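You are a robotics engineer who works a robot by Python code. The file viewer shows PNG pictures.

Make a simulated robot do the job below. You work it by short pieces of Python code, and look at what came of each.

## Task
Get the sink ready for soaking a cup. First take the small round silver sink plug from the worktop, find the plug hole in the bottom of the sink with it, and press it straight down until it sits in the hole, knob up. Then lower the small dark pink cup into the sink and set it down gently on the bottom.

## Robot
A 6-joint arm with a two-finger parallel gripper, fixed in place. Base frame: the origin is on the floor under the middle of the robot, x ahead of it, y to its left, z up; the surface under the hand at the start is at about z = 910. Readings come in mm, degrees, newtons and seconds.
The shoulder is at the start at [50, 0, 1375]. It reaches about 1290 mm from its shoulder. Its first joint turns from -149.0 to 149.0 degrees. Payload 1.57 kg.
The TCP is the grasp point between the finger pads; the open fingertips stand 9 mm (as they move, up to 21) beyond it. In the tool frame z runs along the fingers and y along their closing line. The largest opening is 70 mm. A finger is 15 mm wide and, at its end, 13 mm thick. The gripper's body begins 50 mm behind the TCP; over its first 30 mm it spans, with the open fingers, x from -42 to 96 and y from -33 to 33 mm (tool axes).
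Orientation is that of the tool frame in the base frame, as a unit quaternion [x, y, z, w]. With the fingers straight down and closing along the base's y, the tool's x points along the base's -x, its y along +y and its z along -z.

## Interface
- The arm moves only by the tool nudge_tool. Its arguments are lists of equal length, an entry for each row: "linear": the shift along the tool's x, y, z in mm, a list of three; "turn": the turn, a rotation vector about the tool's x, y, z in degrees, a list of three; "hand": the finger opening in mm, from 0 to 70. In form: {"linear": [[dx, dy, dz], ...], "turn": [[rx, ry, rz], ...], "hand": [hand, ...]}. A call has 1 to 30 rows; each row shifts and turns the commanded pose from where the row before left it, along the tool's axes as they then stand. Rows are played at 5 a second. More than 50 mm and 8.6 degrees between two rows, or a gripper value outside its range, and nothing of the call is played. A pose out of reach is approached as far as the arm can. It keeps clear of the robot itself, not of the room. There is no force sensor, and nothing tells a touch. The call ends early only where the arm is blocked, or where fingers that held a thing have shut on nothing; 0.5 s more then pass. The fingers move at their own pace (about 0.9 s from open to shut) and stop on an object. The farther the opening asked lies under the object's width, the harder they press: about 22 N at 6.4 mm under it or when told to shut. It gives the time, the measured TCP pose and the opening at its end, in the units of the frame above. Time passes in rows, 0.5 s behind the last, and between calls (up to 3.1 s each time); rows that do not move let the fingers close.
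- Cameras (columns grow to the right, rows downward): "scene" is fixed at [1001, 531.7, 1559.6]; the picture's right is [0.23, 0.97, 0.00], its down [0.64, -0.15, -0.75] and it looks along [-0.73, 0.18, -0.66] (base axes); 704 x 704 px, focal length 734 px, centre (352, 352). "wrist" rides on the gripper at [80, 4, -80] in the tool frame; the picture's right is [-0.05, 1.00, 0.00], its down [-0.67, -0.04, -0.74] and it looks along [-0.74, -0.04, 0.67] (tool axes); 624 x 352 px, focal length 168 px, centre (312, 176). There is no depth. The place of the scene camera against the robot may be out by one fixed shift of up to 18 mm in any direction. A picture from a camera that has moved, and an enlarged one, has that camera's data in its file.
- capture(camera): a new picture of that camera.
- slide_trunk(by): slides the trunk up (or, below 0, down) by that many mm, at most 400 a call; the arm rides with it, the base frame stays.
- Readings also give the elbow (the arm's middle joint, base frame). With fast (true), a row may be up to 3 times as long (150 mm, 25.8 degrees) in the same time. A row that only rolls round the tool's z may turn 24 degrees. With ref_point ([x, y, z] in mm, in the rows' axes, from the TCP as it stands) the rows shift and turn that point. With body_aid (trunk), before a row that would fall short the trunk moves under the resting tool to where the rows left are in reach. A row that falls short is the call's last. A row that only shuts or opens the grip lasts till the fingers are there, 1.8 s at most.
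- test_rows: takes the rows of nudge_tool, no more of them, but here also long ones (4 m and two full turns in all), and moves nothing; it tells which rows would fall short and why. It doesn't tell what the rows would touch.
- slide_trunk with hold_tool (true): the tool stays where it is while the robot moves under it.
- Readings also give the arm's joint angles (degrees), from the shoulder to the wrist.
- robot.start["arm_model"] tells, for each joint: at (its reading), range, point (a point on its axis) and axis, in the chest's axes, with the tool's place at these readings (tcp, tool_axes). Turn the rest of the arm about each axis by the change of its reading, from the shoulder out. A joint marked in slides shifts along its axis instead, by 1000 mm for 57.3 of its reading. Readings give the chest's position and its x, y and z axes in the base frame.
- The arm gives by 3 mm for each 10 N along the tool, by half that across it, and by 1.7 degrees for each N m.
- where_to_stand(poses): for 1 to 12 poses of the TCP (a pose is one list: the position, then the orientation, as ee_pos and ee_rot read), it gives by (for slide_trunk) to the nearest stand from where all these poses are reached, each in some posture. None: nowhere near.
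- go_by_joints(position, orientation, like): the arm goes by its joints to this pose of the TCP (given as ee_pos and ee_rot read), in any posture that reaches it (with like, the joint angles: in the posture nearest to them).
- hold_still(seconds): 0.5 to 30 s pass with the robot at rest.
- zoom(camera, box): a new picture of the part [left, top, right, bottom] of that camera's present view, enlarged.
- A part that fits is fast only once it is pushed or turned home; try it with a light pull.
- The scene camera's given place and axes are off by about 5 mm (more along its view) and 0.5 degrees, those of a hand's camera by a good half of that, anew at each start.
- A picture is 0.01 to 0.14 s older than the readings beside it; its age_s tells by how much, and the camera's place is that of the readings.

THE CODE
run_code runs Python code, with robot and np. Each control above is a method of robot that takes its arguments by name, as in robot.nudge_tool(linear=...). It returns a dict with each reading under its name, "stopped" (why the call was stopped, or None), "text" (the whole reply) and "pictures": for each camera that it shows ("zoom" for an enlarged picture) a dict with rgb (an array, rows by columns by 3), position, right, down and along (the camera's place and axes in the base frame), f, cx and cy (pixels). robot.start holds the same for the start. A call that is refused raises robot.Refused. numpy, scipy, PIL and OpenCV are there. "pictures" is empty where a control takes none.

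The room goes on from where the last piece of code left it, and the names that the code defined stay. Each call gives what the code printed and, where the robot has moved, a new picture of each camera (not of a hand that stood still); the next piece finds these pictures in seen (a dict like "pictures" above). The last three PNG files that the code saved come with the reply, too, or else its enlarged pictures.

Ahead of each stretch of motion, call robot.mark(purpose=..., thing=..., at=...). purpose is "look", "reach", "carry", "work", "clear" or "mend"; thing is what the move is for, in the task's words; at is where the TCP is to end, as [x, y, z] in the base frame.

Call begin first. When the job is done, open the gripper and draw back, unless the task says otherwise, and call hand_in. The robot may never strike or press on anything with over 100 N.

Request:
begin()

```text
The code runs in /workdir/runs/start0.
time_s: 0.0
ee_pos: [-21.7, 736.8, 1188.4]
ee_rot: [0.0, 1.0, 0.0, 0.0]
finger_gap: 69.7
joint angles: [-95.5, 0.0, 8.1, 6.9, 0.0, -90.0, 95.5]
elbow: [-12.0, 638.2, 1373.0]
trunk travel left (down, up): [-870.0, 100.0]
chest position: [-0.2, 0.4, 1374.8]
chest axes: [[1.0, 0.0, 0.0001], [0.0, 1.0, -0.0001], [-0.0001, 0.0001, 1.0]]
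at 0 s; pictures: scene, wrist
```

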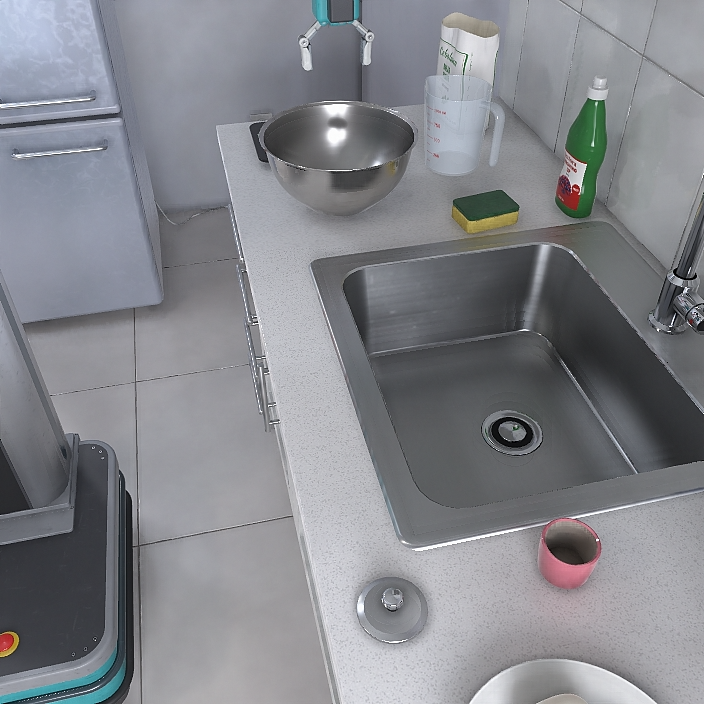

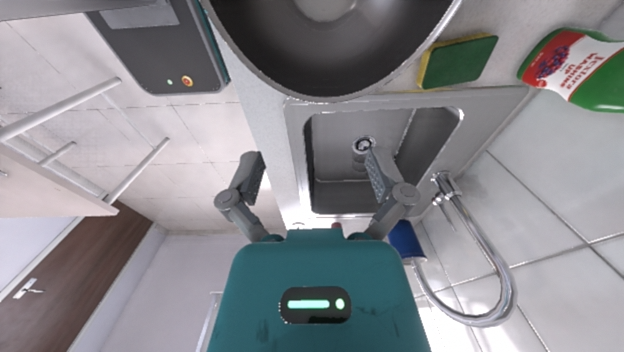

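```python
from PIL import Image
print(robot.start.keys())
for k,v in robot.start.items():
    if k not in('pictures','text'): print(k,v)
for c,p in robot.start['pictures'].items():
    print(c,{k:(v if k!='rgb' else v.shape) for k,v in p.items()})
Z={}
for n,b in dict(plug=[335,550,455,670],cup=[510,495,630,615],hole=[453,372,573,492]).items():
    r=robot.zoom(camera='scene',box=b)
    p=r['pictures']['zoom'];Z[n]=p
    print({k:(v if k!='rgb' else v.shape) for k,v in p.items()})
    Image.fromarray(p['rgb']).save(n+'.png')
```

```text
dict_keys(['stopped', 'text', 'time_s', 'ee_pos', 'ee_rot', 'finger_gap', 'joint angles', 'elbow', 'trunk travel left (down, up)', 'chest position', 'chest axes', 'pictures', 'arm_model'])
stopped None
time_s 0.0
ee_pos [-21.7, 736.8, 1188.4]
ee_rot [0.0, 1.0, 0.0, 0.0]
finger_gap 69.7
joint angles [-95.5, 0.0, 8.1, 6.9, 0.0, -90.0, 95.5]
elbow [-12.0, 638.2, 1373.0]
trunk travel left (down, up) [-870.0, 100.0]
chest position [-0.2, 0.4, 1374.8]
chest axes [[1.0, 0.0, 0.0001], [0.0, 1.0, -0.0001], [-0.0001, 0.0001, 1.0]]
arm_model {'at': [-95.51, 0.0, 8.06, 6.91, 0.0, -90.0, 95.52], 'range': [[-147.0, 147.0], [0.0, 0.0], [0.0, 18.0], [0.0, 18.0], [-164.0, 164.0], [-115.0, 115.0], [-172.0, 172.0]], 'point': [[50.1, -0.1, -109.9], [50.2, -0.1, 0.1], [2.0, 498.2, 0.2], [-11.5, 638.1, 0.2], [-11.5, 638.1, 0.2], [-21.1, 737.6, 0.2], [-21.1, 737.6, -64.8]], 'axis': [[-0.0001, 0.0001, -1.0], [0.0, 0.0, 0.0], [-0.0961, 0.9954, 0.0001], [-0.0961, 0.9954, 0.0001], [-0.0961, 0.9954, 0.0001], [0.9954, 0.0961, -0.0001], [-0.0001, 0.0001, -1.0]], 'slides': [False, False, True, True, False, False, False], 'tcp': [-21.1, 737.6, -185.9], 'tool_axes': [[-1.0, 0.0, 0.0001], [0.0, 1.0, 0.0001], [-0.0001, 0.0001, -1.0]]}
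scene {'position': array([1001. ,  531.7, 1559.6]), 'right': array([0.2332, 0.9724, 0.    ]), 'down': array([ 0.6378, -0.1529, -0.7548]), 'along': array([-0.734 ,  0.176 , -0.6559]), 'f': 734.3, 'cx': 352.0, 'cy': 352.0, 'age_s': 0.053, 'rgb': (704, 704, 3)}
wrist {'position': array([-101.9,  742.8, 1267.1]), 'right': array([ 5.310e-02,  9.986e-01, -3.000e-04]), 'down': array([ 0.6663, -0.0352,  0.7448]), 'along': array([ 0.7438, -0.0398, -0.6672]), 'f': 167.9, 'cx': 312.0, 'cy': 176.0, 'age_s': 0.024, 'rgb': (352, 624, 3)}
{'position': array([1001. ,  531.7, 1559.6]), 'right': array([0.2332, 0.9724, 0.    ]), 'down': array([ 0.6378, -0.1529, -0.7548]), 'along': array([-0.734 ,  0.176 , -0.6559]), 'f': 4307.9, 'cx': 99.7, 'cy': -1161.6, 'age_s': 0.053, 'rgb': (704, 704, 3)}
{'position': array([1001. ,  531.7, 1559.6]), 'right': array([0.2332, 0.9724, 0.    ]), 'down': array([ 0.6378, -0.1529, -0.7548]), 'along': array([-0.734 ,  0.176 , -0.6559]), 'f': 4307.9, 'cx': -926.9, 'cy': -838.9, 'age_s': 0.053, 'rgb': (704, 704, 3)}
{'position': array([1001. ,  531.7, 1559.6]), 'right': array([0.2332, 0.9724, 0.    ]), 'down': array([ 0.6378, -0.1529, -0.7548]), 'along': array([-0.734 ,  0.176 , -0.6559]), 'f': 4307.9, 'cx': -592.5, 'cy': -117.3, 'age_s': 0.053, 'rgb': (704, 704, 3)}
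at 0 s; pictures: plug.png, cup.png, hole.png
```

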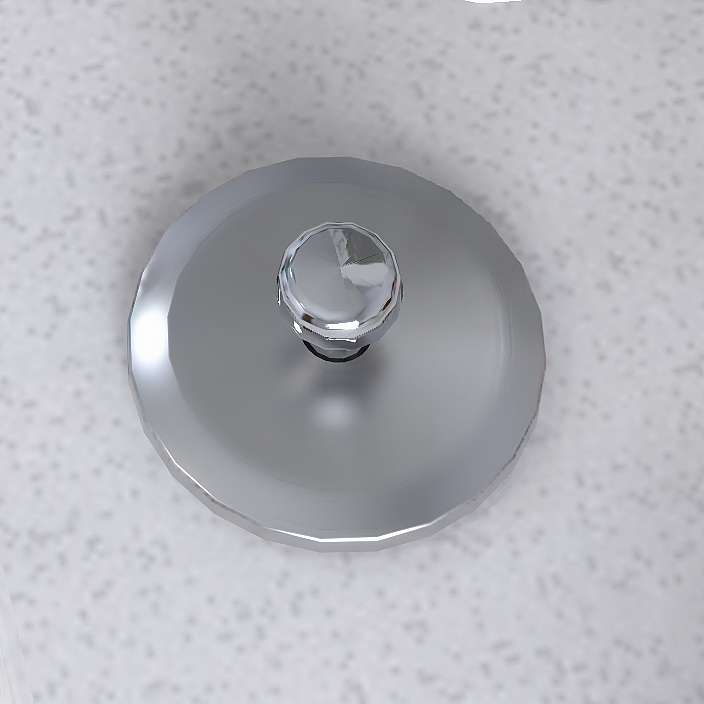

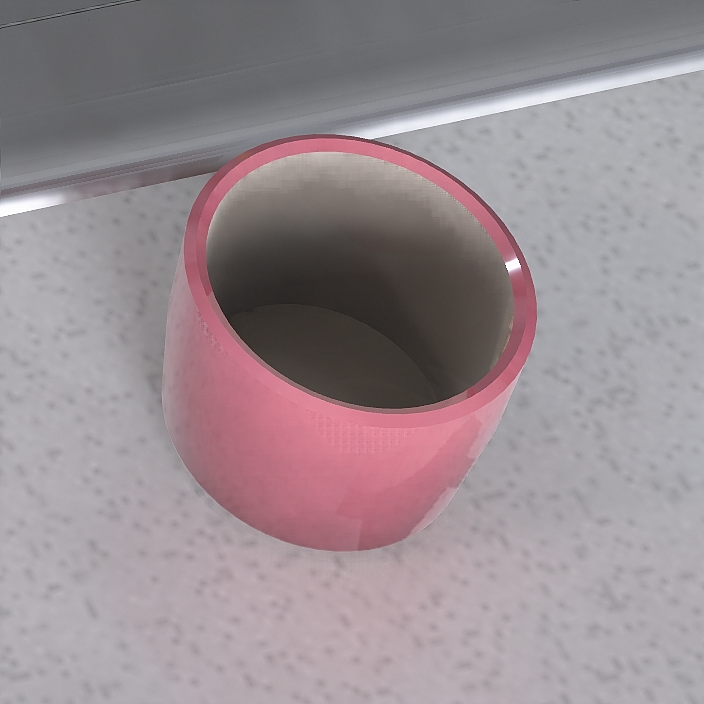

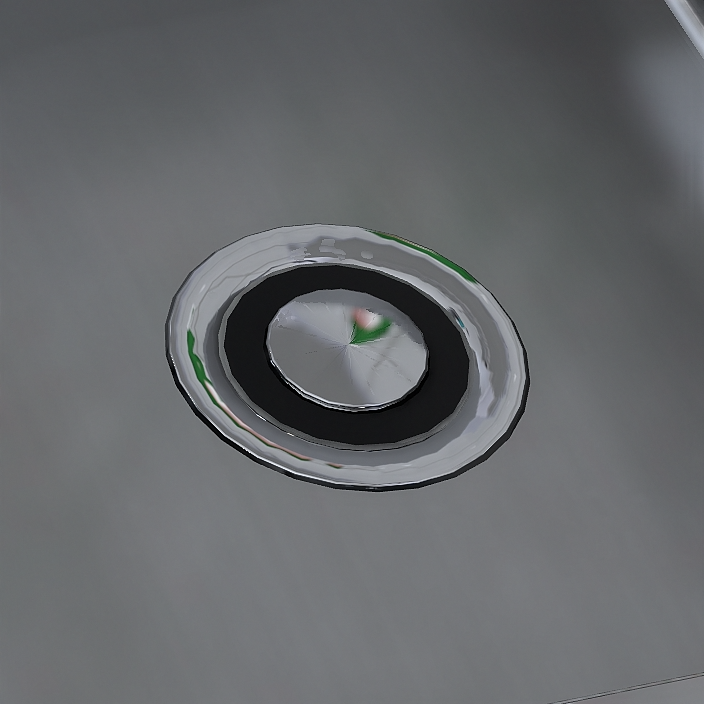

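```python
from scipy.spatial.transform import Rotation as R
np.set_printoptions(precision=1,suppress=True)
def ray(p,u,v):
    d=np.array(p['along'])+np.array(p['right'])*(u-p['cx'])/p['f']+np.array(p['down'])*(v-p['cy'])/p['f']
    return np.array(p['position'],float),d/np.linalg.norm(d)
def onz(p,u,v,z):
    o,d=ray(p,u,v);return o+d*(z-o[2])/d[2]
def proj(p,X):
    d=np.array(X,float)-p['position'];z=d@p['along']
    return np.stack([p['cx']+p['f']*(d@p['right'])/z,p['cy']+p['f']*(d@p['down'])/z],-1)
def tri(obs):
    A=np.zeros((3,3));b=np.zeros(3);rs=[ray(*o) for o in obs]
    for o,d in rs:
        M=np.eye(3)-np.outer(d,d);A+=M;b+=M@o
    X=np.linalg.solve(A,b)
    return X,[np.linalg.norm(np.cross(X-o,d)) for o,d in rs]
S=robot.start['pictures']['scene'];W0=robot.start['pictures']['wrist']
for z in (910,920,930):
    print('plug',z,onz(Z['plug'],337,350,z),onz(Z['plug'],128,350,z),onz(Z['plug'],546,350,z))
print('knob',onz(Z['plug'],340,275,945))
print('cup',onz(Z['cup'],360,274,970),onz(Z['cup'],330,430,910))
for u,v in [(311,262),(405,547),(606,221),(343,280),(430,503),(565,245)]:
    print(onz(S,u,v,912))
for z in (700,740,780): print('hole',onz(Z['hole'],347,355,z))
for n,c,b in [('grip','scene',[278,0,398,120]),('wsink','wrist',[280,80,480,240]),('sink','scene',[300,180,704,584])]:
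    p=robot.zoom(camera=c,box=b)['pictures']['zoom'];Z[n]=p
    print(p['rgb'].shape)
    Image.fromarray(p['rgb']).save(n+'.png')
```

```text
plug 910 [650.1 655.8 910. ] [642.1 622.5 910. ] [658.1 689.1 910. ]
plug 920 [655.5 653.9 920. ] [647.7 621.1 920. ] [663.4 686.7 920. ]
plug 930 [660.9 652.  930. ] [653.2 619.7 930. ] [668.6 684.2 930. ]
knob [656.8 653.1 945. ]
cup [654.8 827.6 970. ] [647.4 838.4 910. ]
[ 52.5 693.1 912. ]
[586.7 687.2 912. ]
[  47.9 1202.2  912. ]
[111.3 731.  912. ]
[539.5 729.6 912. ]
[ 100.3 1101.5  912. ]
hole [287.4 963.8 700. ]
hole [320.6 943.7 740. ]
hole [353.8 923.6 780. ]
(704, 704, 3)
(352, 624, 3)
(704, 704, 3)
at 0 s; pictures: grip.png, wsink.png, sink.png
```

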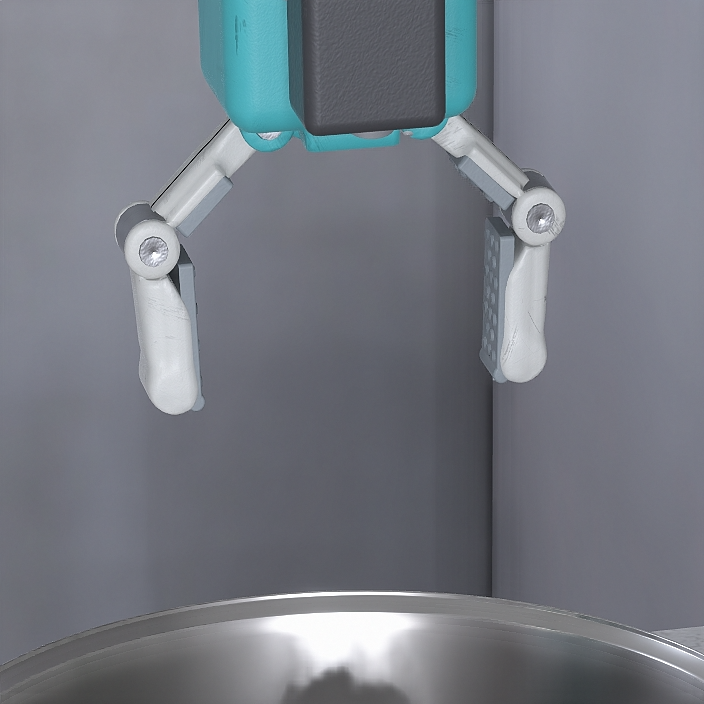

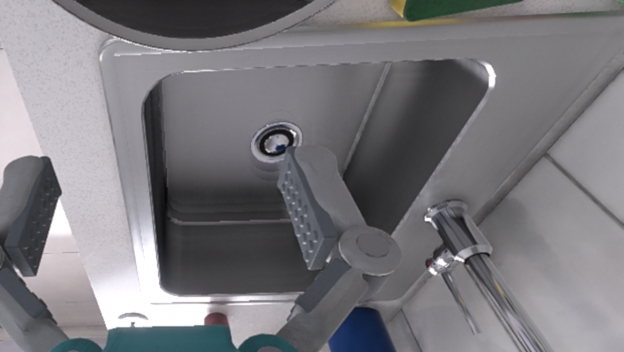

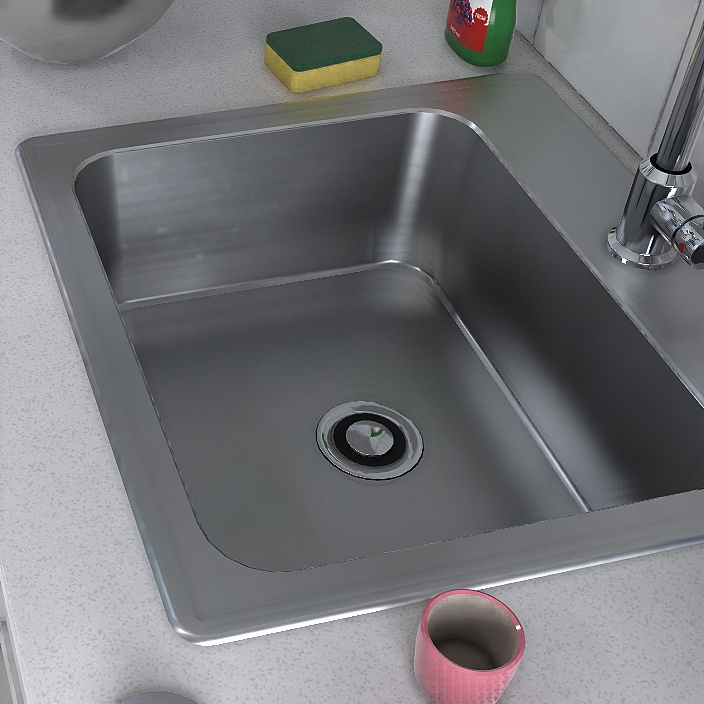

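```python
print('hole',tri([(Z['hole'],347,350),(Z['wsink'],277,142)]))
print('sink corner',tri([(Z['sink'],18,146),(Z['wsink'],103,47)]))
print('sink corner2',tri([(Z['sink'],185,640),(Z['wsink'],143,301)]))
print('faucet base',tri([(Z['sink'],642,246),(Z['wsink'],447,211)]))
print('plug',tri([(Z['plug'],337,350),(Z['wsink'],133,317)]))
tcp=np.array(robot.start['ee_pos'])
for dy in(-35,35):
  for dx in (-7.5,7.5):
    print(dx,dy,proj(Z['grip'],tcp+[dx,dy,-9]))
p=robot.zoom(camera='wrist',box=[370,150,570,340])['pictures']['zoom'];Z['wf']=p
Image.fromarray(p['rgb']).save('a.png')
p=robot.zoom(camera='wrist',box=[270,200,370,256])['pictures']['zoom'];Z['wp']=p
Image.fromarray(p['rgb']).save('b.png')
p=robot.zoom(camera='wrist',box=[314,117,414,173])['pictures']['zoom'];Z['wh']=p
Image.fromarray(p['rgb']).save('c.png')
```

```text
hole (array([319.1, 934.7, 737.5]), [np.float64(9.842763309685557), np.float64(9.84276330968535)])
sink corner (array([ 55.4, 684.2, 912.5]), [np.float64(7.158362876649567), np.float64(7.158362876649619)])
sink corner2 (array([580.1, 678.5, 902.5]), [np.float64(11.919077217967764), np.float64(11.919077217967866)])
faucet base (array([ 322.5, 1144. ,  911.6]), [np.float64(8.682710115216203), np.float64(8.682710115216027)])
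plug (array([645.7, 647.9, 904. ]), [np.float64(9.039778340548654), np.float64(9.039778340548951)])
-7.5 -35 [122.8 417.2]
7.5 -35 [134.1 439.7]
-7.5 35 [406.3 392.6]
7.5 35 [420.5 414.6]
at 0 s; pictures: a.png, b.png, c.png
```

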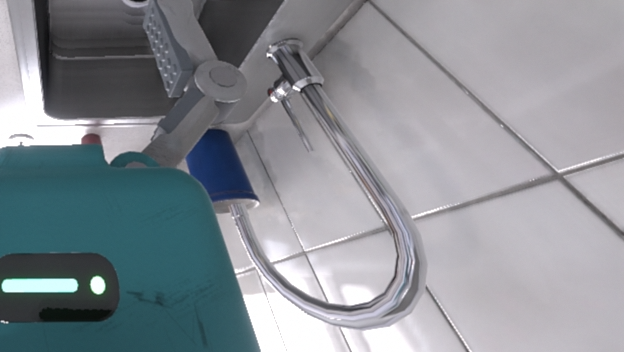

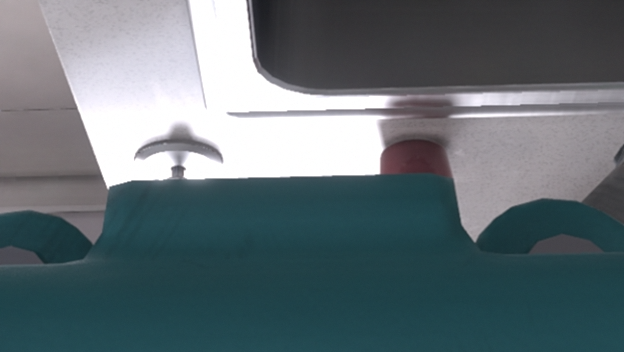

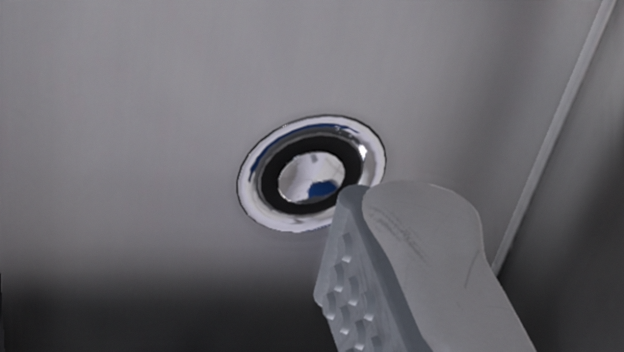

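```python
def T(lin,turn=None):
    r=robot.test_rows(linear=lin,turn=turn or [[0,0,0]]*len(lin),hand=[70]*len(lin));print(r['text'],'\n')
T([[0,0,20],[0,0,20],[0,0,30],[0,0,50],[0,0,100],[0,0,200]])
T([[-670,-100,0],[0,0,230]])
print(robot.where_to_stand(poses=[[650,635,945,0,1,0,0]])['text'])
print(robot.where_to_stand(poses=[[650,635,945,0,1,0,0],[320,915,765,0,1,0,0]])['text'])
print(robot.where_to_stand(poses=[[650,635,945,0,1,0,0],[650,635,1000,0,1,0,0]])['text'])
print([m for m in dir(robot) if not m.startswith('_')])
```

```text
would fall short: row 1, 2, 3, 4, 5, 6 (row 1: the arm can't take that pose from this posture; short by 20.0 mm and 0.0 degrees; no clear posture reaches the last pose from here; with body_aid the robot looks for a place from which the rows are in reach) 

would fall short: row 1, 2 (row 1: the arm can't take that pose from this posture; short by 13.0 mm and 0.0 degrees; no clear posture reaches the last pose from here; with body_aid the robot looks for a place from which the rows are in reach) 

by: None
by: None
by: None
['Refused', 'start']
at 0 s; pictures: scene, wrist
```

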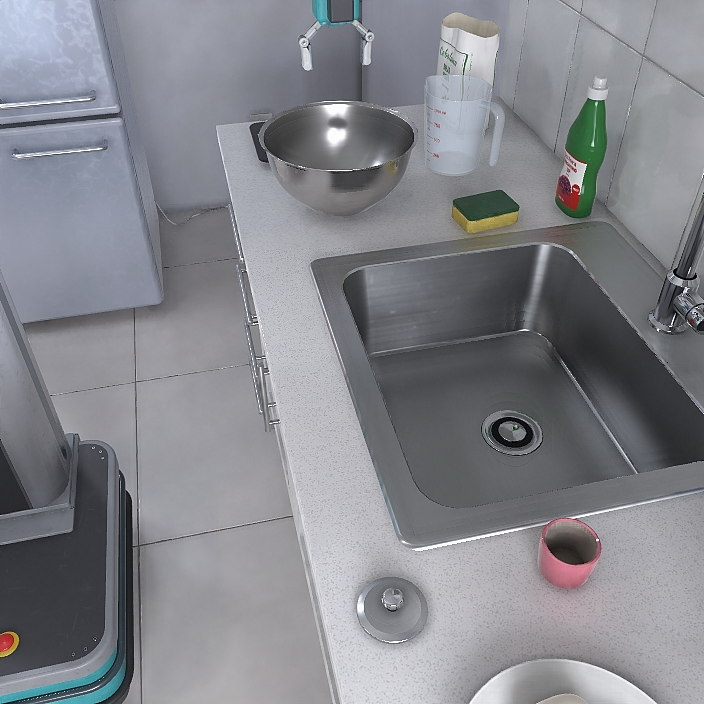

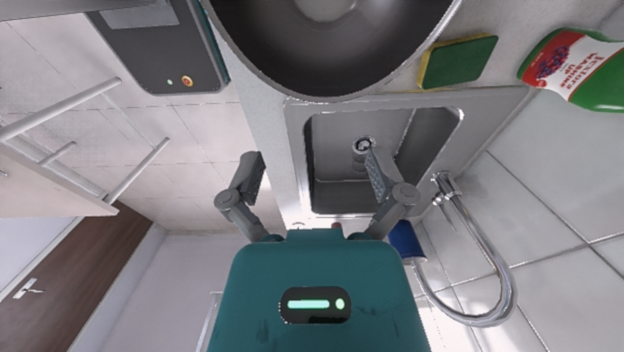

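```python
T([[-670/25,-100/25,0]]*25)
T([[-670/15,-100/15,0]]*15)
T([[-20,0,0]]*25)
T([[0,20,0]]*25)
T([[0,0,1]]*25)
T([[0,0,-1]]*25)
for z in (945,1000,1100,1188.4):
  for xy in [(650,635),(320,915),(655,810),(-21.7,736.8)]:
    print(xy,z,robot.where_to_stand(poses=[[*xy,z,0,1,0,0]])['text'])
```

```text
would fall short: row 16 (row 16: the arm can't take that pose from this posture; short by 9.0 mm and 0.0 degrees; another posture of the arm reaches the last pose; with body_aid the robot looks for a place from which the rows are in reach) 

would fall short: row 14 (row 14: the arm can't take that pose from this posture; short by 12.0 mm and 0.0 degrees; another posture of the arm reaches the last pose; with body_aid the robot looks for a place from which the rows are in reach) 

every row is in reach 

would fall short: row 19, 20, 21, 22, 23, 24, 25 (row 19: joint 2, 3 at its end (1 is at the shoulder); short by 10.0 mm and 0.0 degrees; no clear posture reaches the last pose from here; with body_aid the robot looks for a place from which the rows are in reach) 

would fall short: row 3, 6, 16, 19, 22 (row 3: the arm can't take that pose from this posture; short by 3.0 mm and 0.0 degrees; no clear posture reaches the last pose from here; with body_aid the robot looks for a place from which the rows are in reach) 

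would fall short: row 3, 9, 12, 17, 21 (row 3: the arm can't take that pose from this posture; short by 3.0 mm and 0.0 degrees; no clear posture reaches the last pose from here; it does with the tool turned by [-21.0, 21.0, 0.0] degrees about the base axes; with body_aid the robot looks for a place from which the rows are in reach) 

(650, 635) 945 by: None
(320, 915) 945 by: None
(655, 810) 945 by: None
(-21.7, 736.8) 945 by: None
(650, 635) 1000 by: None
(320, 915) 1000 by: None
(655, 810) 1000 by: None
(-21.7, 736.8) 1000 by: None
(650, 635) 1100 by: None
(320, 915) 1100 by: None
(655, 810) 1100 by: None
(-21.7, 736.8) 1100 by: None
(650, 635) 1188.4 by: 0.0
(320, 915) 1188.4 by: 0.0
(655, 810) 1188.4 by: 0.0
(-21.7, 736.8) 1188.4 by: 0.0
at 0 s; pictures: scene, wrist
```

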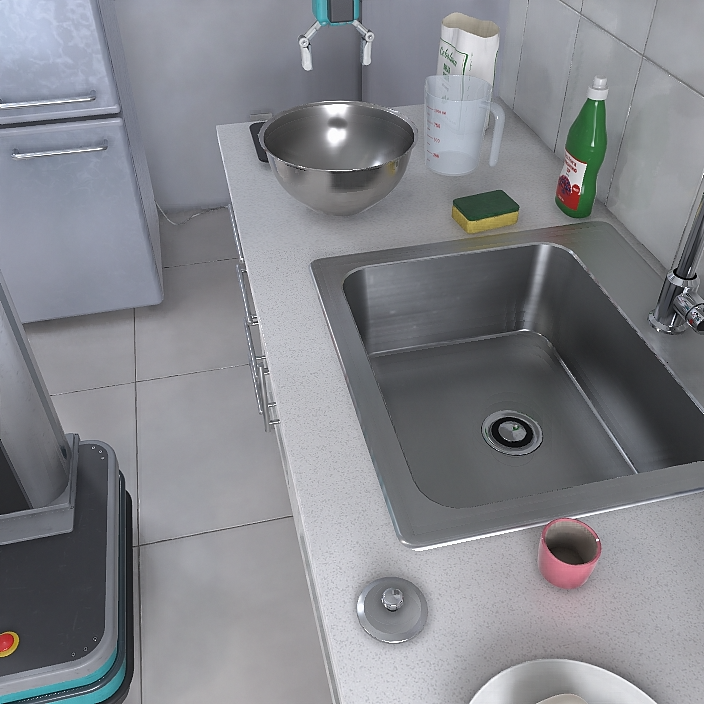

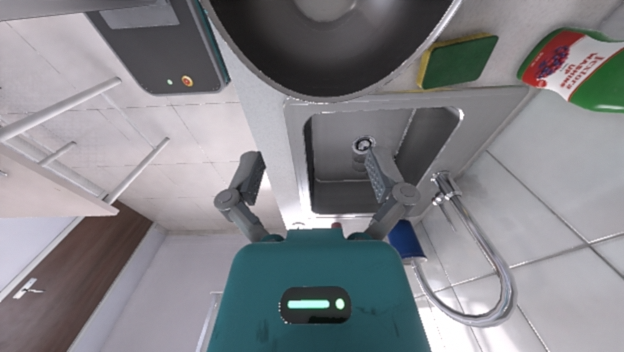

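```python
print(onz(Z['wp'],178,157,925))
def prof(n):
    t=np.linspace(0,1,n+1);s=(1-np.cos(np.pi*t))/2 if n>2 else t
    return np.diff(s)
def rows(d,h0,h1,n):
    w=prof(n);c=np.cumsum(w)
    return dict(linear=[[float(-d[0]*a),float(d[1]*a),0.0] for a in w],turn=[[0,0,0]]*n,hand=[float(np.clip(h0+(h1-h0)*a,0,70)) for a in c])
def show(r): print(r['text'])
def level(d,h0,h1,n):
    for k in range(n,31):
        a=rows(d,h0,h1,k);t=robot.test_rows(**a)['text']
        if 'every row' in t: break
        print(k,t[:90])
    else: raise Exception('no path')
    r=robot.nudge_tool(**a);show(r);return r
robot.mark(purpose='reach',thing='sink plug',at=[650,635,950])
r=level(np.array([650,635])-tcp[:2],70,44,22)
```

```text
[608.  643.8 925. ]
22 would fall short: row 10 (row 10: the arm can't take that pose from this posture; short by
23 would fall short: row 11 (row 11: the arm can't take that pose from this posture; short by
24 would fall short: row 12 (row 12: the arm can't take that pose from this posture; short by
25 would fall short: row 13 (row 13: the arm can't take that pose from this posture; short by
26 would fall short: row 15 (row 15: the arm can't take that pose from this posture; short by
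time_s: 3.2
ee_pos: [302.9, 686.6, 1187.9]
ee_rot: [-0.001, 1.0, -0.001, -0.001]
finger_gap: 57.6
joint angles: [-69.6, 0.0, 7.7, 6.7, 0.1, -90.1, 69.6]
elbow: [270.1, 591.2, 1376.3]
out of reach, approached as far as the arm can: row 14 (row 14: the arm can't take that pose from this posture; short by 31.0 mm and 0.0 degrees)
joints allow a turn about the tool's z of: [100.0, -240.0]
trunk travel left (down, up): [-870.0, 100.0]
chest position: [-0.6, 0.5, 1374.8]
chest axes: [[1.0, 0.0, 0.0003], [0.0, 1.0, -0.0002], [-0.0003, 0.0002, 1.0]]
at 3 s; pictures: scene, wrist
```

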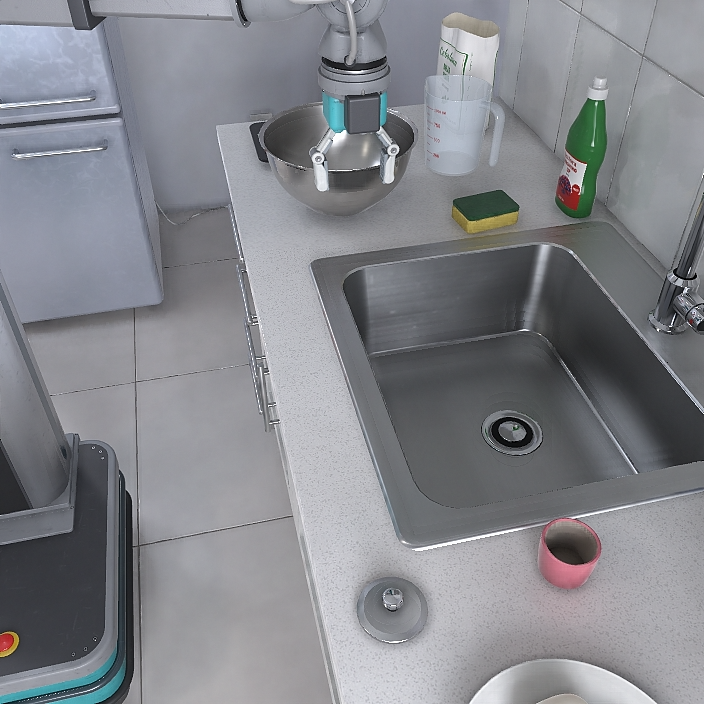

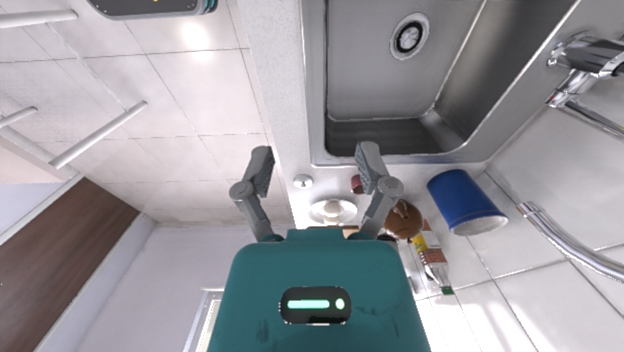

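```python
R1=r
def zm(n,c,b,f=None):
    p=robot.zoom(camera=c,box=b)['pictures']['zoom'];Z[n]=p
    Image.fromarray(p['rgb']).save((f or n)+'.png');return p
W1=seen['wrist'];S1=seen['scene']
zm('wh1','wrist',[358,8,462,66]);zm('wp1','wrist',[270,153,374,211]);zm('g1','scene',[295,85,415,205])
```

```text
at 3 s; pictures: wh1.png, wp1.png, g1.png
```

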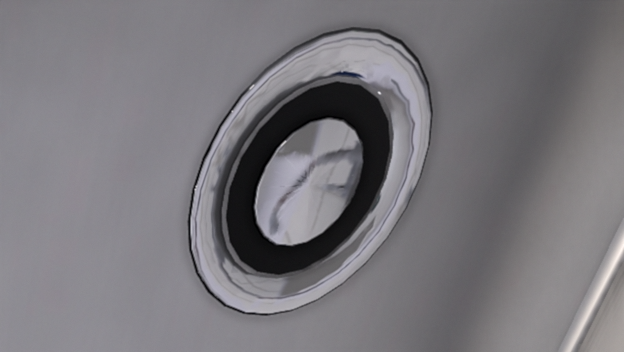

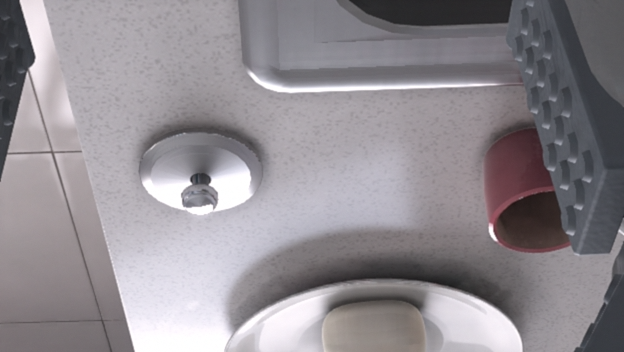

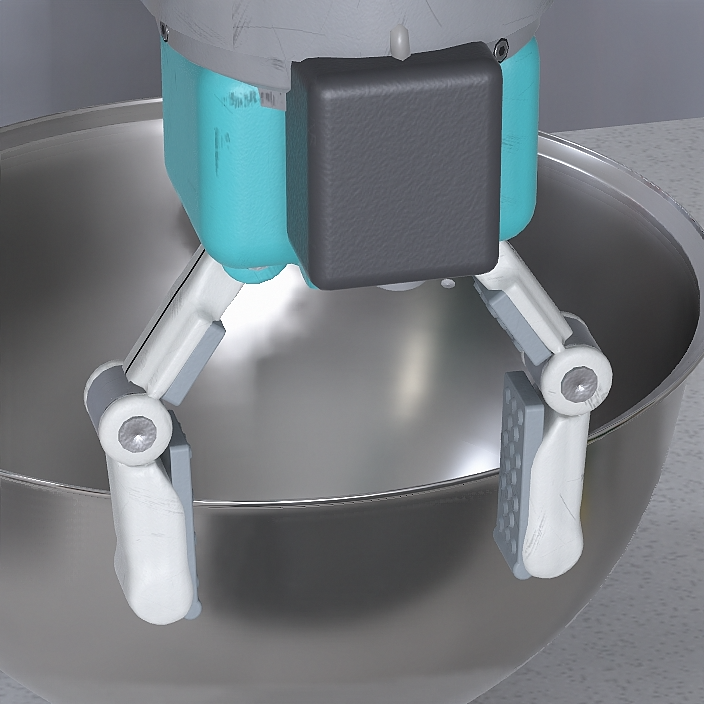

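```python
print('hole wrist only',tri([(Z['wh'],311,177),(Z['wh1'],309,181)]))
t1=np.array(R1['ee_pos'])
for dy in(-28.8,28.8):
    print(dy,proj(Z['g1'],t1+[7.5,dy,-14]))
def sh(p,s):
    q=dict(p);q['position']=np.array(p['position'])+s;return q
s0=-S['right']*(-1)*(-17.5)+S['down']*6
print(s0)
print('hole',tri([(Z['wh'],311,177),(Z['wh1'],309,181),(sh(Z['hole'],s0),348,348)]))
print('knob',tri([(Z['wp1'],200,204),(sh(Z['plug'],s0),340,272)]))
print('disc',tri([(Z['wp1'],201,172),(sh(Z['plug'],s0),337,349)]))
```

```text
hole wrist only (array([315.9, 922.3, 740. ]), [np.float64(0.7304577840535685), np.float64(0.7304577840537397)])
-28.8 [122.7 637.6]
28.8 [430.  601.6]
[ -0.3 -17.9  -4.5]
hole (array([318.1, 924.8, 736. ]), [np.float64(1.135724276512886), np.float64(2.116505454768873), np.float64(1.8998155369015068)])
knob (array([649.8, 637.6, 929.4]), [np.float64(0.07984944928319081), np.float64(0.07984944928300075)])
disc (array([650.2, 637.5, 906.5]), [np.float64(0.22680497519176765), np.float64(0.22680497519153886)])
at 3 s; pictures: none, as the robot has not moved
```

```python
robot.mark(purpose='reach',thing='sink plug',at=[649,637,940])
r=robot.go_by_joints(position=[649,637,1188.4],orientation=[0,1,0,0],like=[-46.8,0,11.5,11,0,-90,46.8]);show(r)
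R2=r
W2=robot.capture(camera='wrist')['pictures']['wrist']
u=proj(W2,[650,637,915]);print(u)
zm('wp2','wrist',[int(u[0])-52,int(u[1])-29,int(u[0])+52,int(u[1])+29])
u=proj(W2,[650,815,940]);print(u)
zm('wc2','wrist',[int(u[0])-70,int(u[1])-40,int(u[0])+70,int(u[1])+40])
```

```text
time_s: 5.8
ee_pos: [648.8, 637.2, 1188.7]
ee_rot: [0.0, 1.0, -0.001, -0.001]
finger_gap: 57.6
joint angles: [-46.8, 0.0, 11.8, 10.8, 0.0, -90.1, 46.7]
elbow: [578.2, 566.8, 1374.7]
trunk travel left (down, up): [-870.0, 100.0]
chest position: [-0.1, 0.5, 1374.8]
chest axes: [[1.0, 0.0, 0.0], [0.0, 1.0, -0.0002], [0.0, 0.0002, 1.0]]
[312.2  57.5]
[421.6  54.9]
at 6 s; pictures: scene, wrist, wp2.png, wc2.png
```

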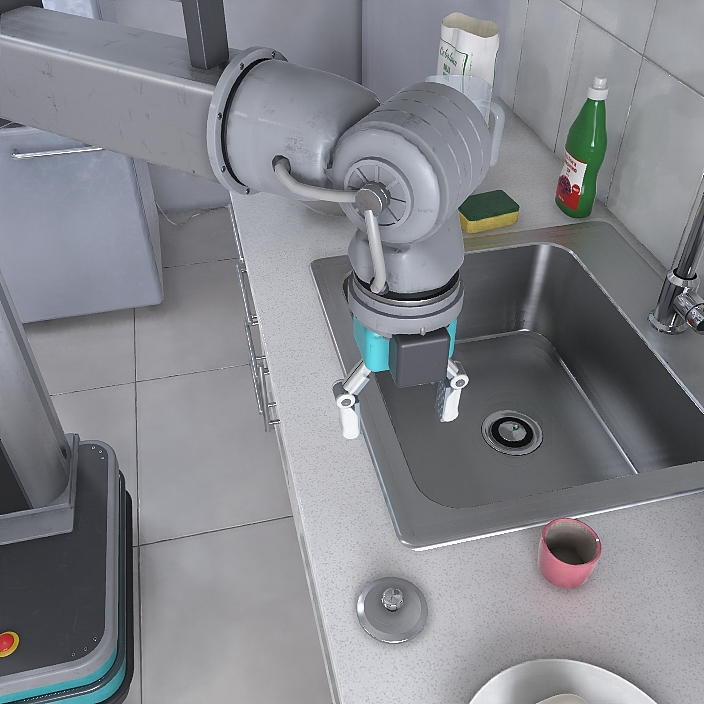

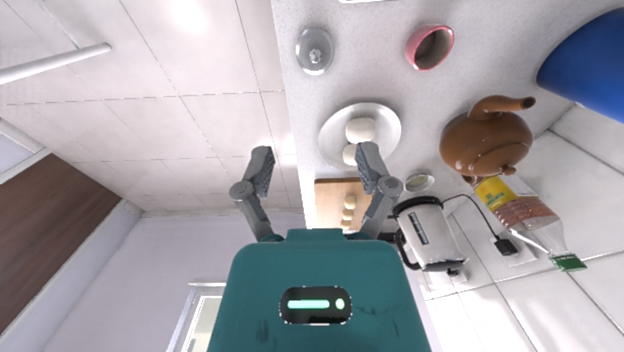

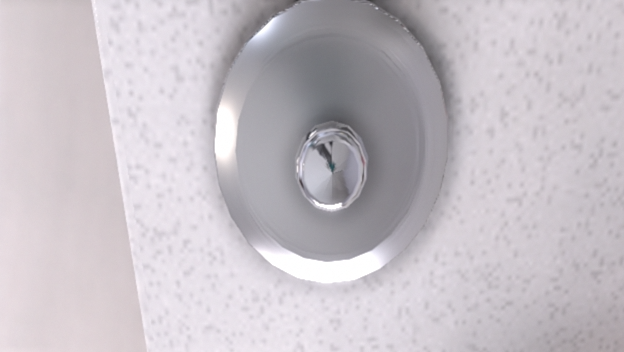

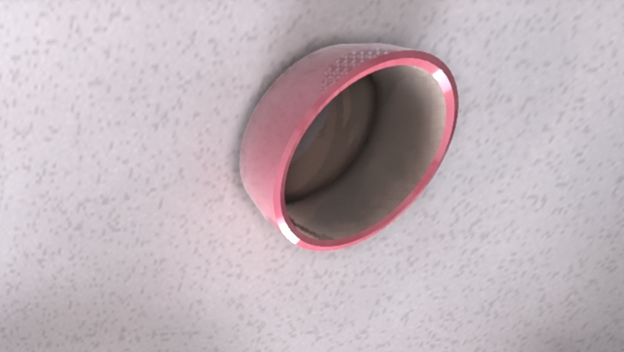

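```python
S2=seen['scene']
zm('g2','scene',[320,310,480,470])
print('knob',tri([(Z['wp1'],200,204),(Z['wp2'],332,173)]))
print('knob',tri([(Z['wp1'],200,204),(Z['wp2'],332,173),(sh(Z['plug'],s0),340,272)]))
Z['wcnt2']=robot.zoom(camera='wrist',box=[318,20,422,78])['pictures']['zoom']
r=robot.slide_trunk(by=-188);show(r);R3=r
W3=robot.capture(camera='wrist')['pictures']['wrist']
u=proj(W3,[648,638,915]);print(u)
zm('wp3','wrist',[int(u[0])-80,int(u[1])-45,int(u[0])+80,int(u[1])+45])
zm('g3','scene',[320,500,470,650])
```

```text
knob (array([644.2, 640.5, 934.2]), [np.float64(2.135326066458897), np.float64(2.1353260664589313)])
knob (array([647.9, 639.4, 928.9]), [np.float64(2.3254629751115434), np.float64(3.844661468105087), np.float64(2.184814867068884)])
time_s: 8.5
ee_pos: [648.7, 637.4, 998.9]
ee_rot: [0.0, 1.0, -0.001, 0.0]
finger_gap: 57.6
joint angles: [-46.8, 0.0, 11.8, 10.8, 0.0, -90.1, 46.7]
elbow: [582.8, 564.8, 1187.5]
trunk travel left (down, up): [-682.0, 288.0]
chest position: [0.6, -0.7, 1187.0]
chest axes: [[1.0, 0.0, -0.0001], [0.0, 1.0, -0.0001], [0.0001, 0.0001, 1.0]]
[313.4 106. ]
at 8 s; pictures: scene, wrist, g2.png, wp3.png, g3.png
```

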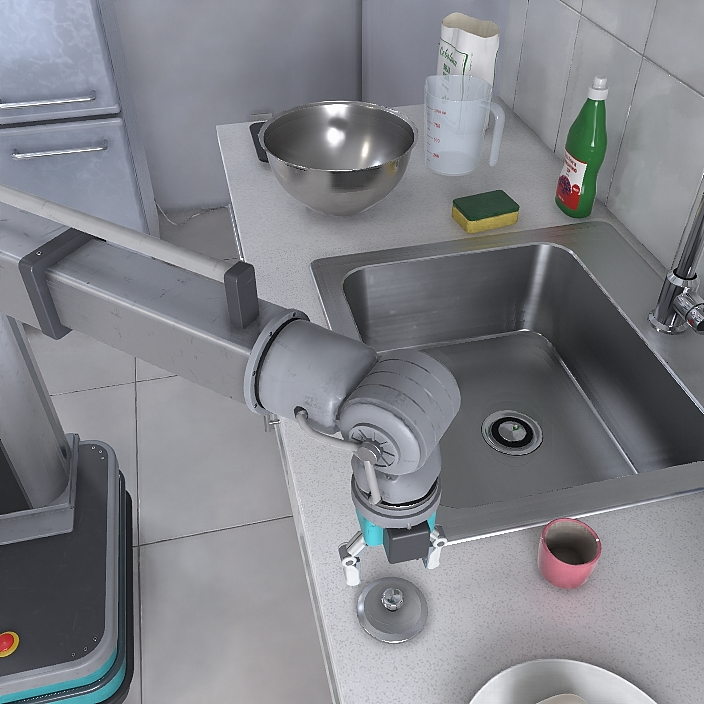

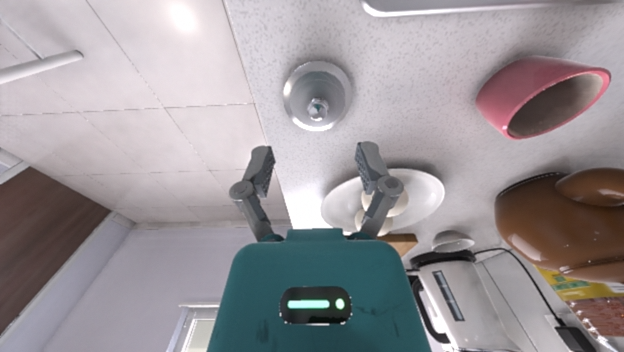

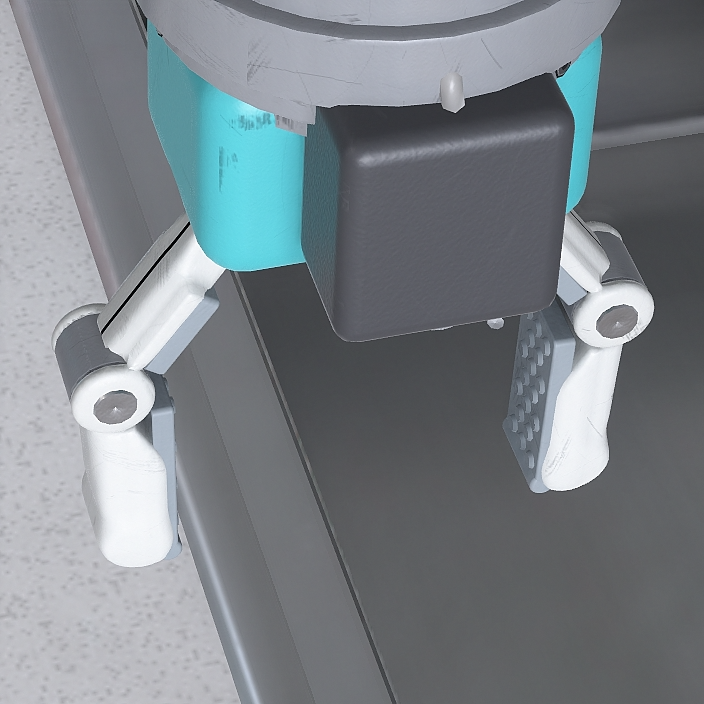

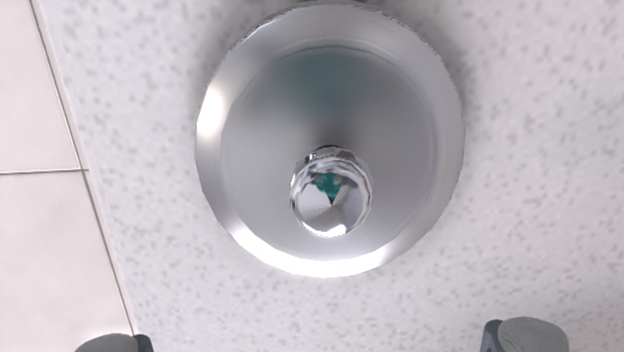

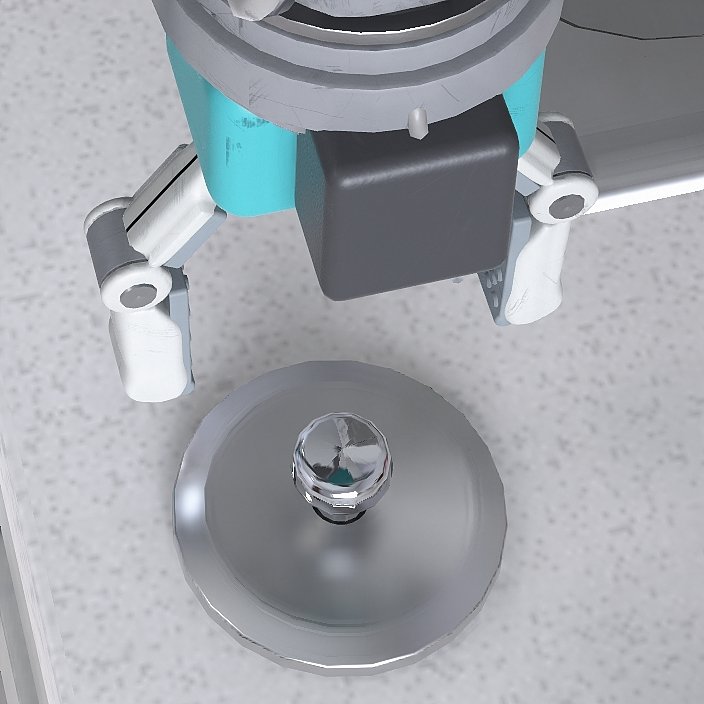

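```python
import cv2
S3=seen['scene']
def rect(p,x0,x1,y0,y1,z,res=0.25):
    xs=np.arange(x0,x1,res);ys=np.arange(y0,y1,res)
    X,Y=np.meshgrid(xs,ys,indexing='ij');P=np.stack([X,Y,np.full_like(X,z)],-1)
    uv=proj(p,P).astype(np.float32)-0.5
    return cv2.remap(p['rgb'],uv[...,0],uv[...,1],cv2.INTER_LINEAR)
zm('wc3','wrist',[464,50,624,140]);zm('wm3','wrist',[340,0,500,90]);zm('wm3b','wrist',[340,70,500,160]);zm('sm','scene',[425,540,545,660])
ims=[rect(p,570,730,570,830,905,0.5) for p in (sh(Z['plug'],s0),sh(Z['sm'],s0),Z['wp1'],Z['wp2'],Z['wp3'],Z['wm3b'])]
Image.fromarray(np.vstack([np.hstack(ims[i:i+2]) for i in (0,2,4)])).save('r.png')
```

```text
at 8 s; pictures: wm3b.png, sm.png, r.png
```

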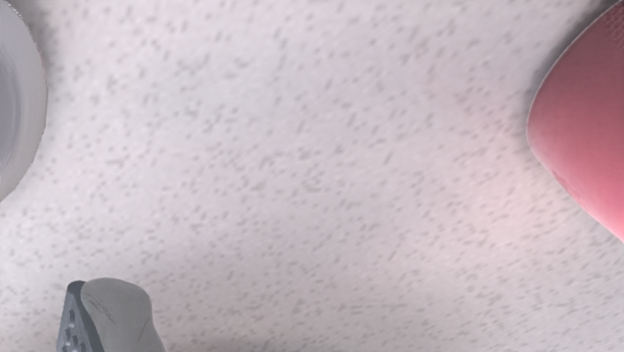

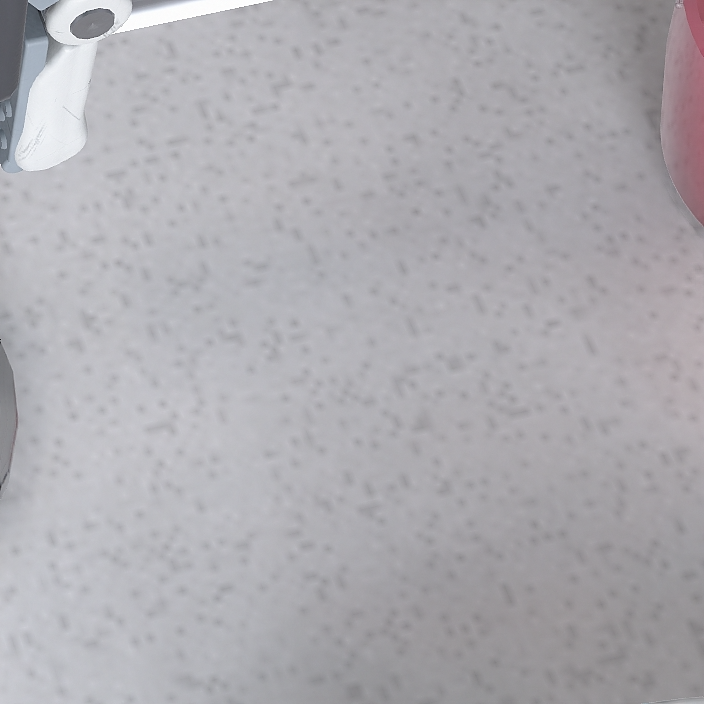

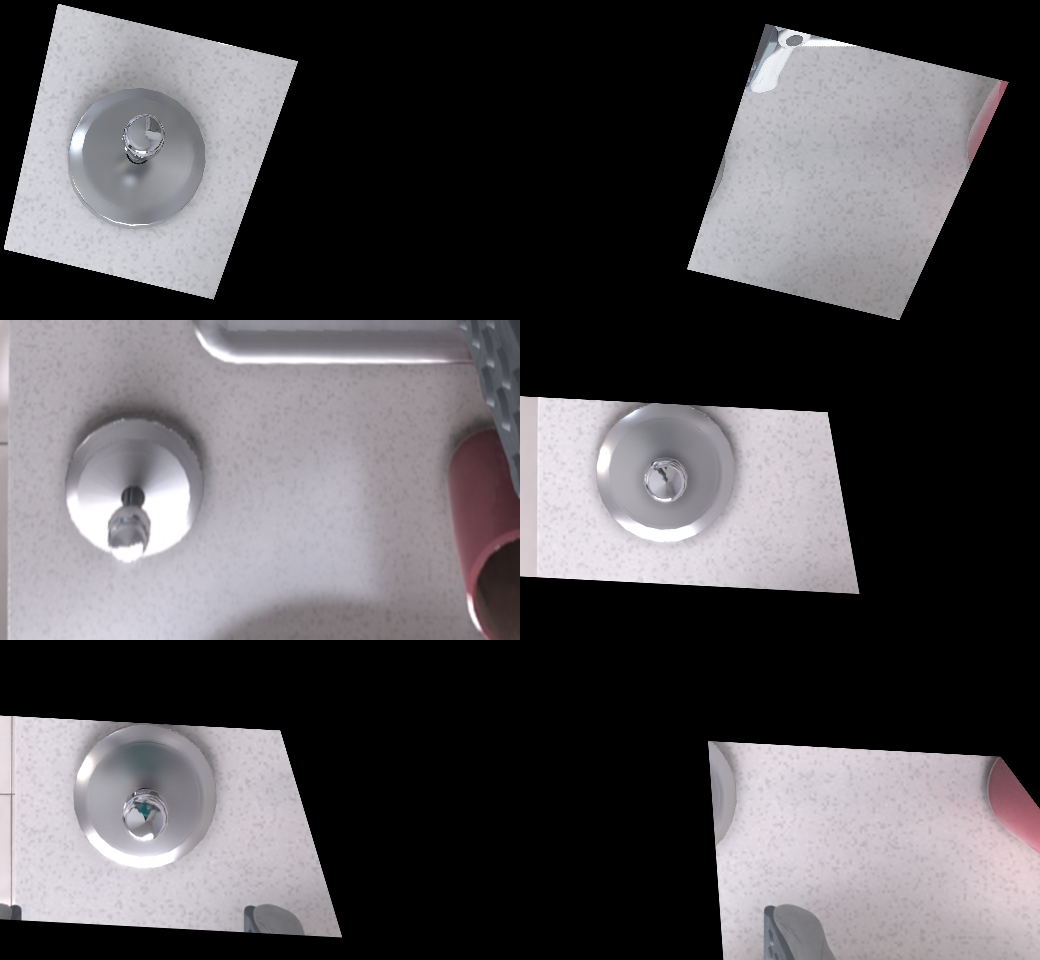

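```python
from scipy.optimize import least_squares
from scipy.ndimage import gaussian_filter as gf
def hp(im):
    g=im.astype(np.float32).mean(2);return np.clip(gf(g,1.5)-gf(g,8),-8,8),g>0
bx=(570,740,570,900);res=0.25;zc=903
names=['plug','sm','cup','wp1','wp2','wc2','wcnt2','wp3','wm3b','wm3']
scn={'plug','sm','cup','hole','g1','g2','g3','grip','sink'}
PP={n:(sh(Z[n],s0) if n in scn else Z[n]) for n in names}
RR={n:hp(rect(PP[n],*bx,zc,res)) for n in names}
tracks=[]
for x in np.arange(615,720,18):
  for y in np.arange(595,880,18):
    if np.hypot(x-648,y-640)<52 or np.hypot(x-650,y-825)<55: continue
    i=int((x-bx[0])/res);j=int((y-bx[2])/res);h=44;m=36
    ref=None
    for n in ['sm','plug','cup']:
        if RR[n][1][i-h:i+h,j-h:j+h].all(): ref=n;break
    if ref is None: continue
    tp=RR[ref][0][i-h:i+h,j-h:j+h];tr=[(ref,*proj(PP[ref],[x,y,zc]))]
    for n in names[3:]:
        if not RR[n][1][i-h:i+h,j-h:j+h].all():continue
        sub=RR[n][0][i-h-m:i+h+m,j-h-m:j+h+m]
        c=cv2.matchTemplate(sub,tp,cv2.TM_CCOEFF_NORMED);a,b=np.unravel_index(c.argmax(),c.shape)
        if c.max()>0.55: tr.append((n,*proj(PP[n],[x+(a-m)*res,y+(b-m)*res,zc])))
    if len(tr)>1: tracks.append(tr)
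from collections import Counter
print(len(tracks),Counter(o[0] for t in tracks for o in t))
free={'knob':[('g3',340,450),('wp2',332,173),('wp3',332,204)],
      'hole':[('hole',349,345),('wh',311,178),('wh1',309,181)]}
rob={'g1':R1,'g2':R2,'g3':R3}
screws={'g1':[(137,434),(579,384)],'g2':[(115,407),(617,321)],'g3':[(137.5,296),(567,207)]}
def cam(p,c,isscene):
    q=dict(p);k=0 if isscene else 6
    Rm=R.from_rotvec(np.radians(c[k+3:k+6])).as_matrix()
    q['position']=np.array(p['position'])+c[k:k+3]
    for a in('right','down','along'): q[a]=Rm@np.array(p[a])
    return q
def solve():
    fk=list(free)
    def f(x,verbose=False):
        c=x[:12];zc_=x[12];sc=x[13:16];F=x[16:16+3*len(fk)].reshape(-1,3)
        C={n:cam(Z[n],c,n in scn) for n in set(names)|set(screws)|{o[0] for k in fk for o in free[k]}}
        out=[c[:3]/12,c[3:6]/0.5,c[6:9]/3,c[9:12]/0.3]
        for t in tracks:
            P=np.array([onz(C[n],u,v,zc_)[:2] for n,u,v in t]);out.append(((P-P.mean(0))/0.7).ravel())
        if verbose: print('track rms',np.sqrt(np.mean(np.concatenate(out[4:])**2))*0.7)
        for k,X in zip(fk,F):
            for n,u,v in free[k]:
                o,d=ray(C[n],u,v);e=np.cross(X-o,d);out.append(e/0.5)
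                if verbose: print(k,n,e)
        for n in screws:
            Rm=R.from_quat(rob[n]['ee_rot']).as_matrix()
            for sg,(u,v) in zip((-1,1),screws[n]):
                X=np.array(rob[n]['ee_pos'])+Rm@[sc[0],sg*sc[1],sc[2]]
                o,d=ray(C[n],u,v);e=np.cross(X-o,d);out.append(e/0.4)
                if verbose: print(n,e)
        return np.concatenate(out)
    x0=np.r_[s0,np.zeros(9),903,-9,40,-20,np.concatenate([tri([(sh(Z[n],s0) if n in scn else Z[n],u,v) for n,u,v in free[k]])[0] for k in fk])]
    s=least_squares(f,x0);f(s.x,True)
    sd=np.sqrt(np.diag(np.linalg.inv(s.jac.T@s.jac)))
    print(np.round(s.x,2).tolist());print(np.round(sd,2).tolist());return s.x
X=solve();CAL=X[:12]
```

```text
24 Counter({'wp1': 24, 'sm': 23, 'wm3b': 14, 'wc2': 13, 'wcnt2': 12, 'wm3': 6, 'wp2': 5, 'wp3': 3, 'plug': 1})
track rms 0.17426970814337986
knob g3 [-0.2  0.1  0.2]
knob wp2 [ 0.4 -0.3  0.1]
knob wp3 [-0.1  0.2 -0. ]
hole hole [ 0.1 -0.  -0.1]
hole wh [ 2.1 -1.   1.3]
hole wh1 [-2.8  0.6 -0.2]
g1 [-0.   0.1  0.1]
g1 [-0.1 -0.   0.1]
g2 [ 0.1 -0.1 -0.1]
g2 [-0. -0. -0.]
g3 [-0.   0.1  0. ]
g3 [ 0.2  0.  -0.1]
[-10.02, -4.36, 0.5, -0.6, -0.28, 0.42, 0.61, -2.61, -0.02, 0.07, -0.05, 0.72, 909.32, -7.83, 39.74, -25.96, 644.62, 640.92, 936.48, 314.63, 923.72, 740.34]
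[3.24, 0.91, 3.76, 0.09, 0.08, 0.05, 2.91, 0.72, 2.91, 0.06, 0.03, 0.03, 2.94, 3.23, 0.18, 3.67, 2.93, 0.71, 3.02, 2.97, 0.93, 3.03]
at 8 s; pictures: none, as the robot has not moved
```

```python
zm('fl','wrist',[190,138,318,210]);zm('fr','wrist',[316,134,444,206])
```

```text
at 8 s; pictures: fl.png, fr.png
```

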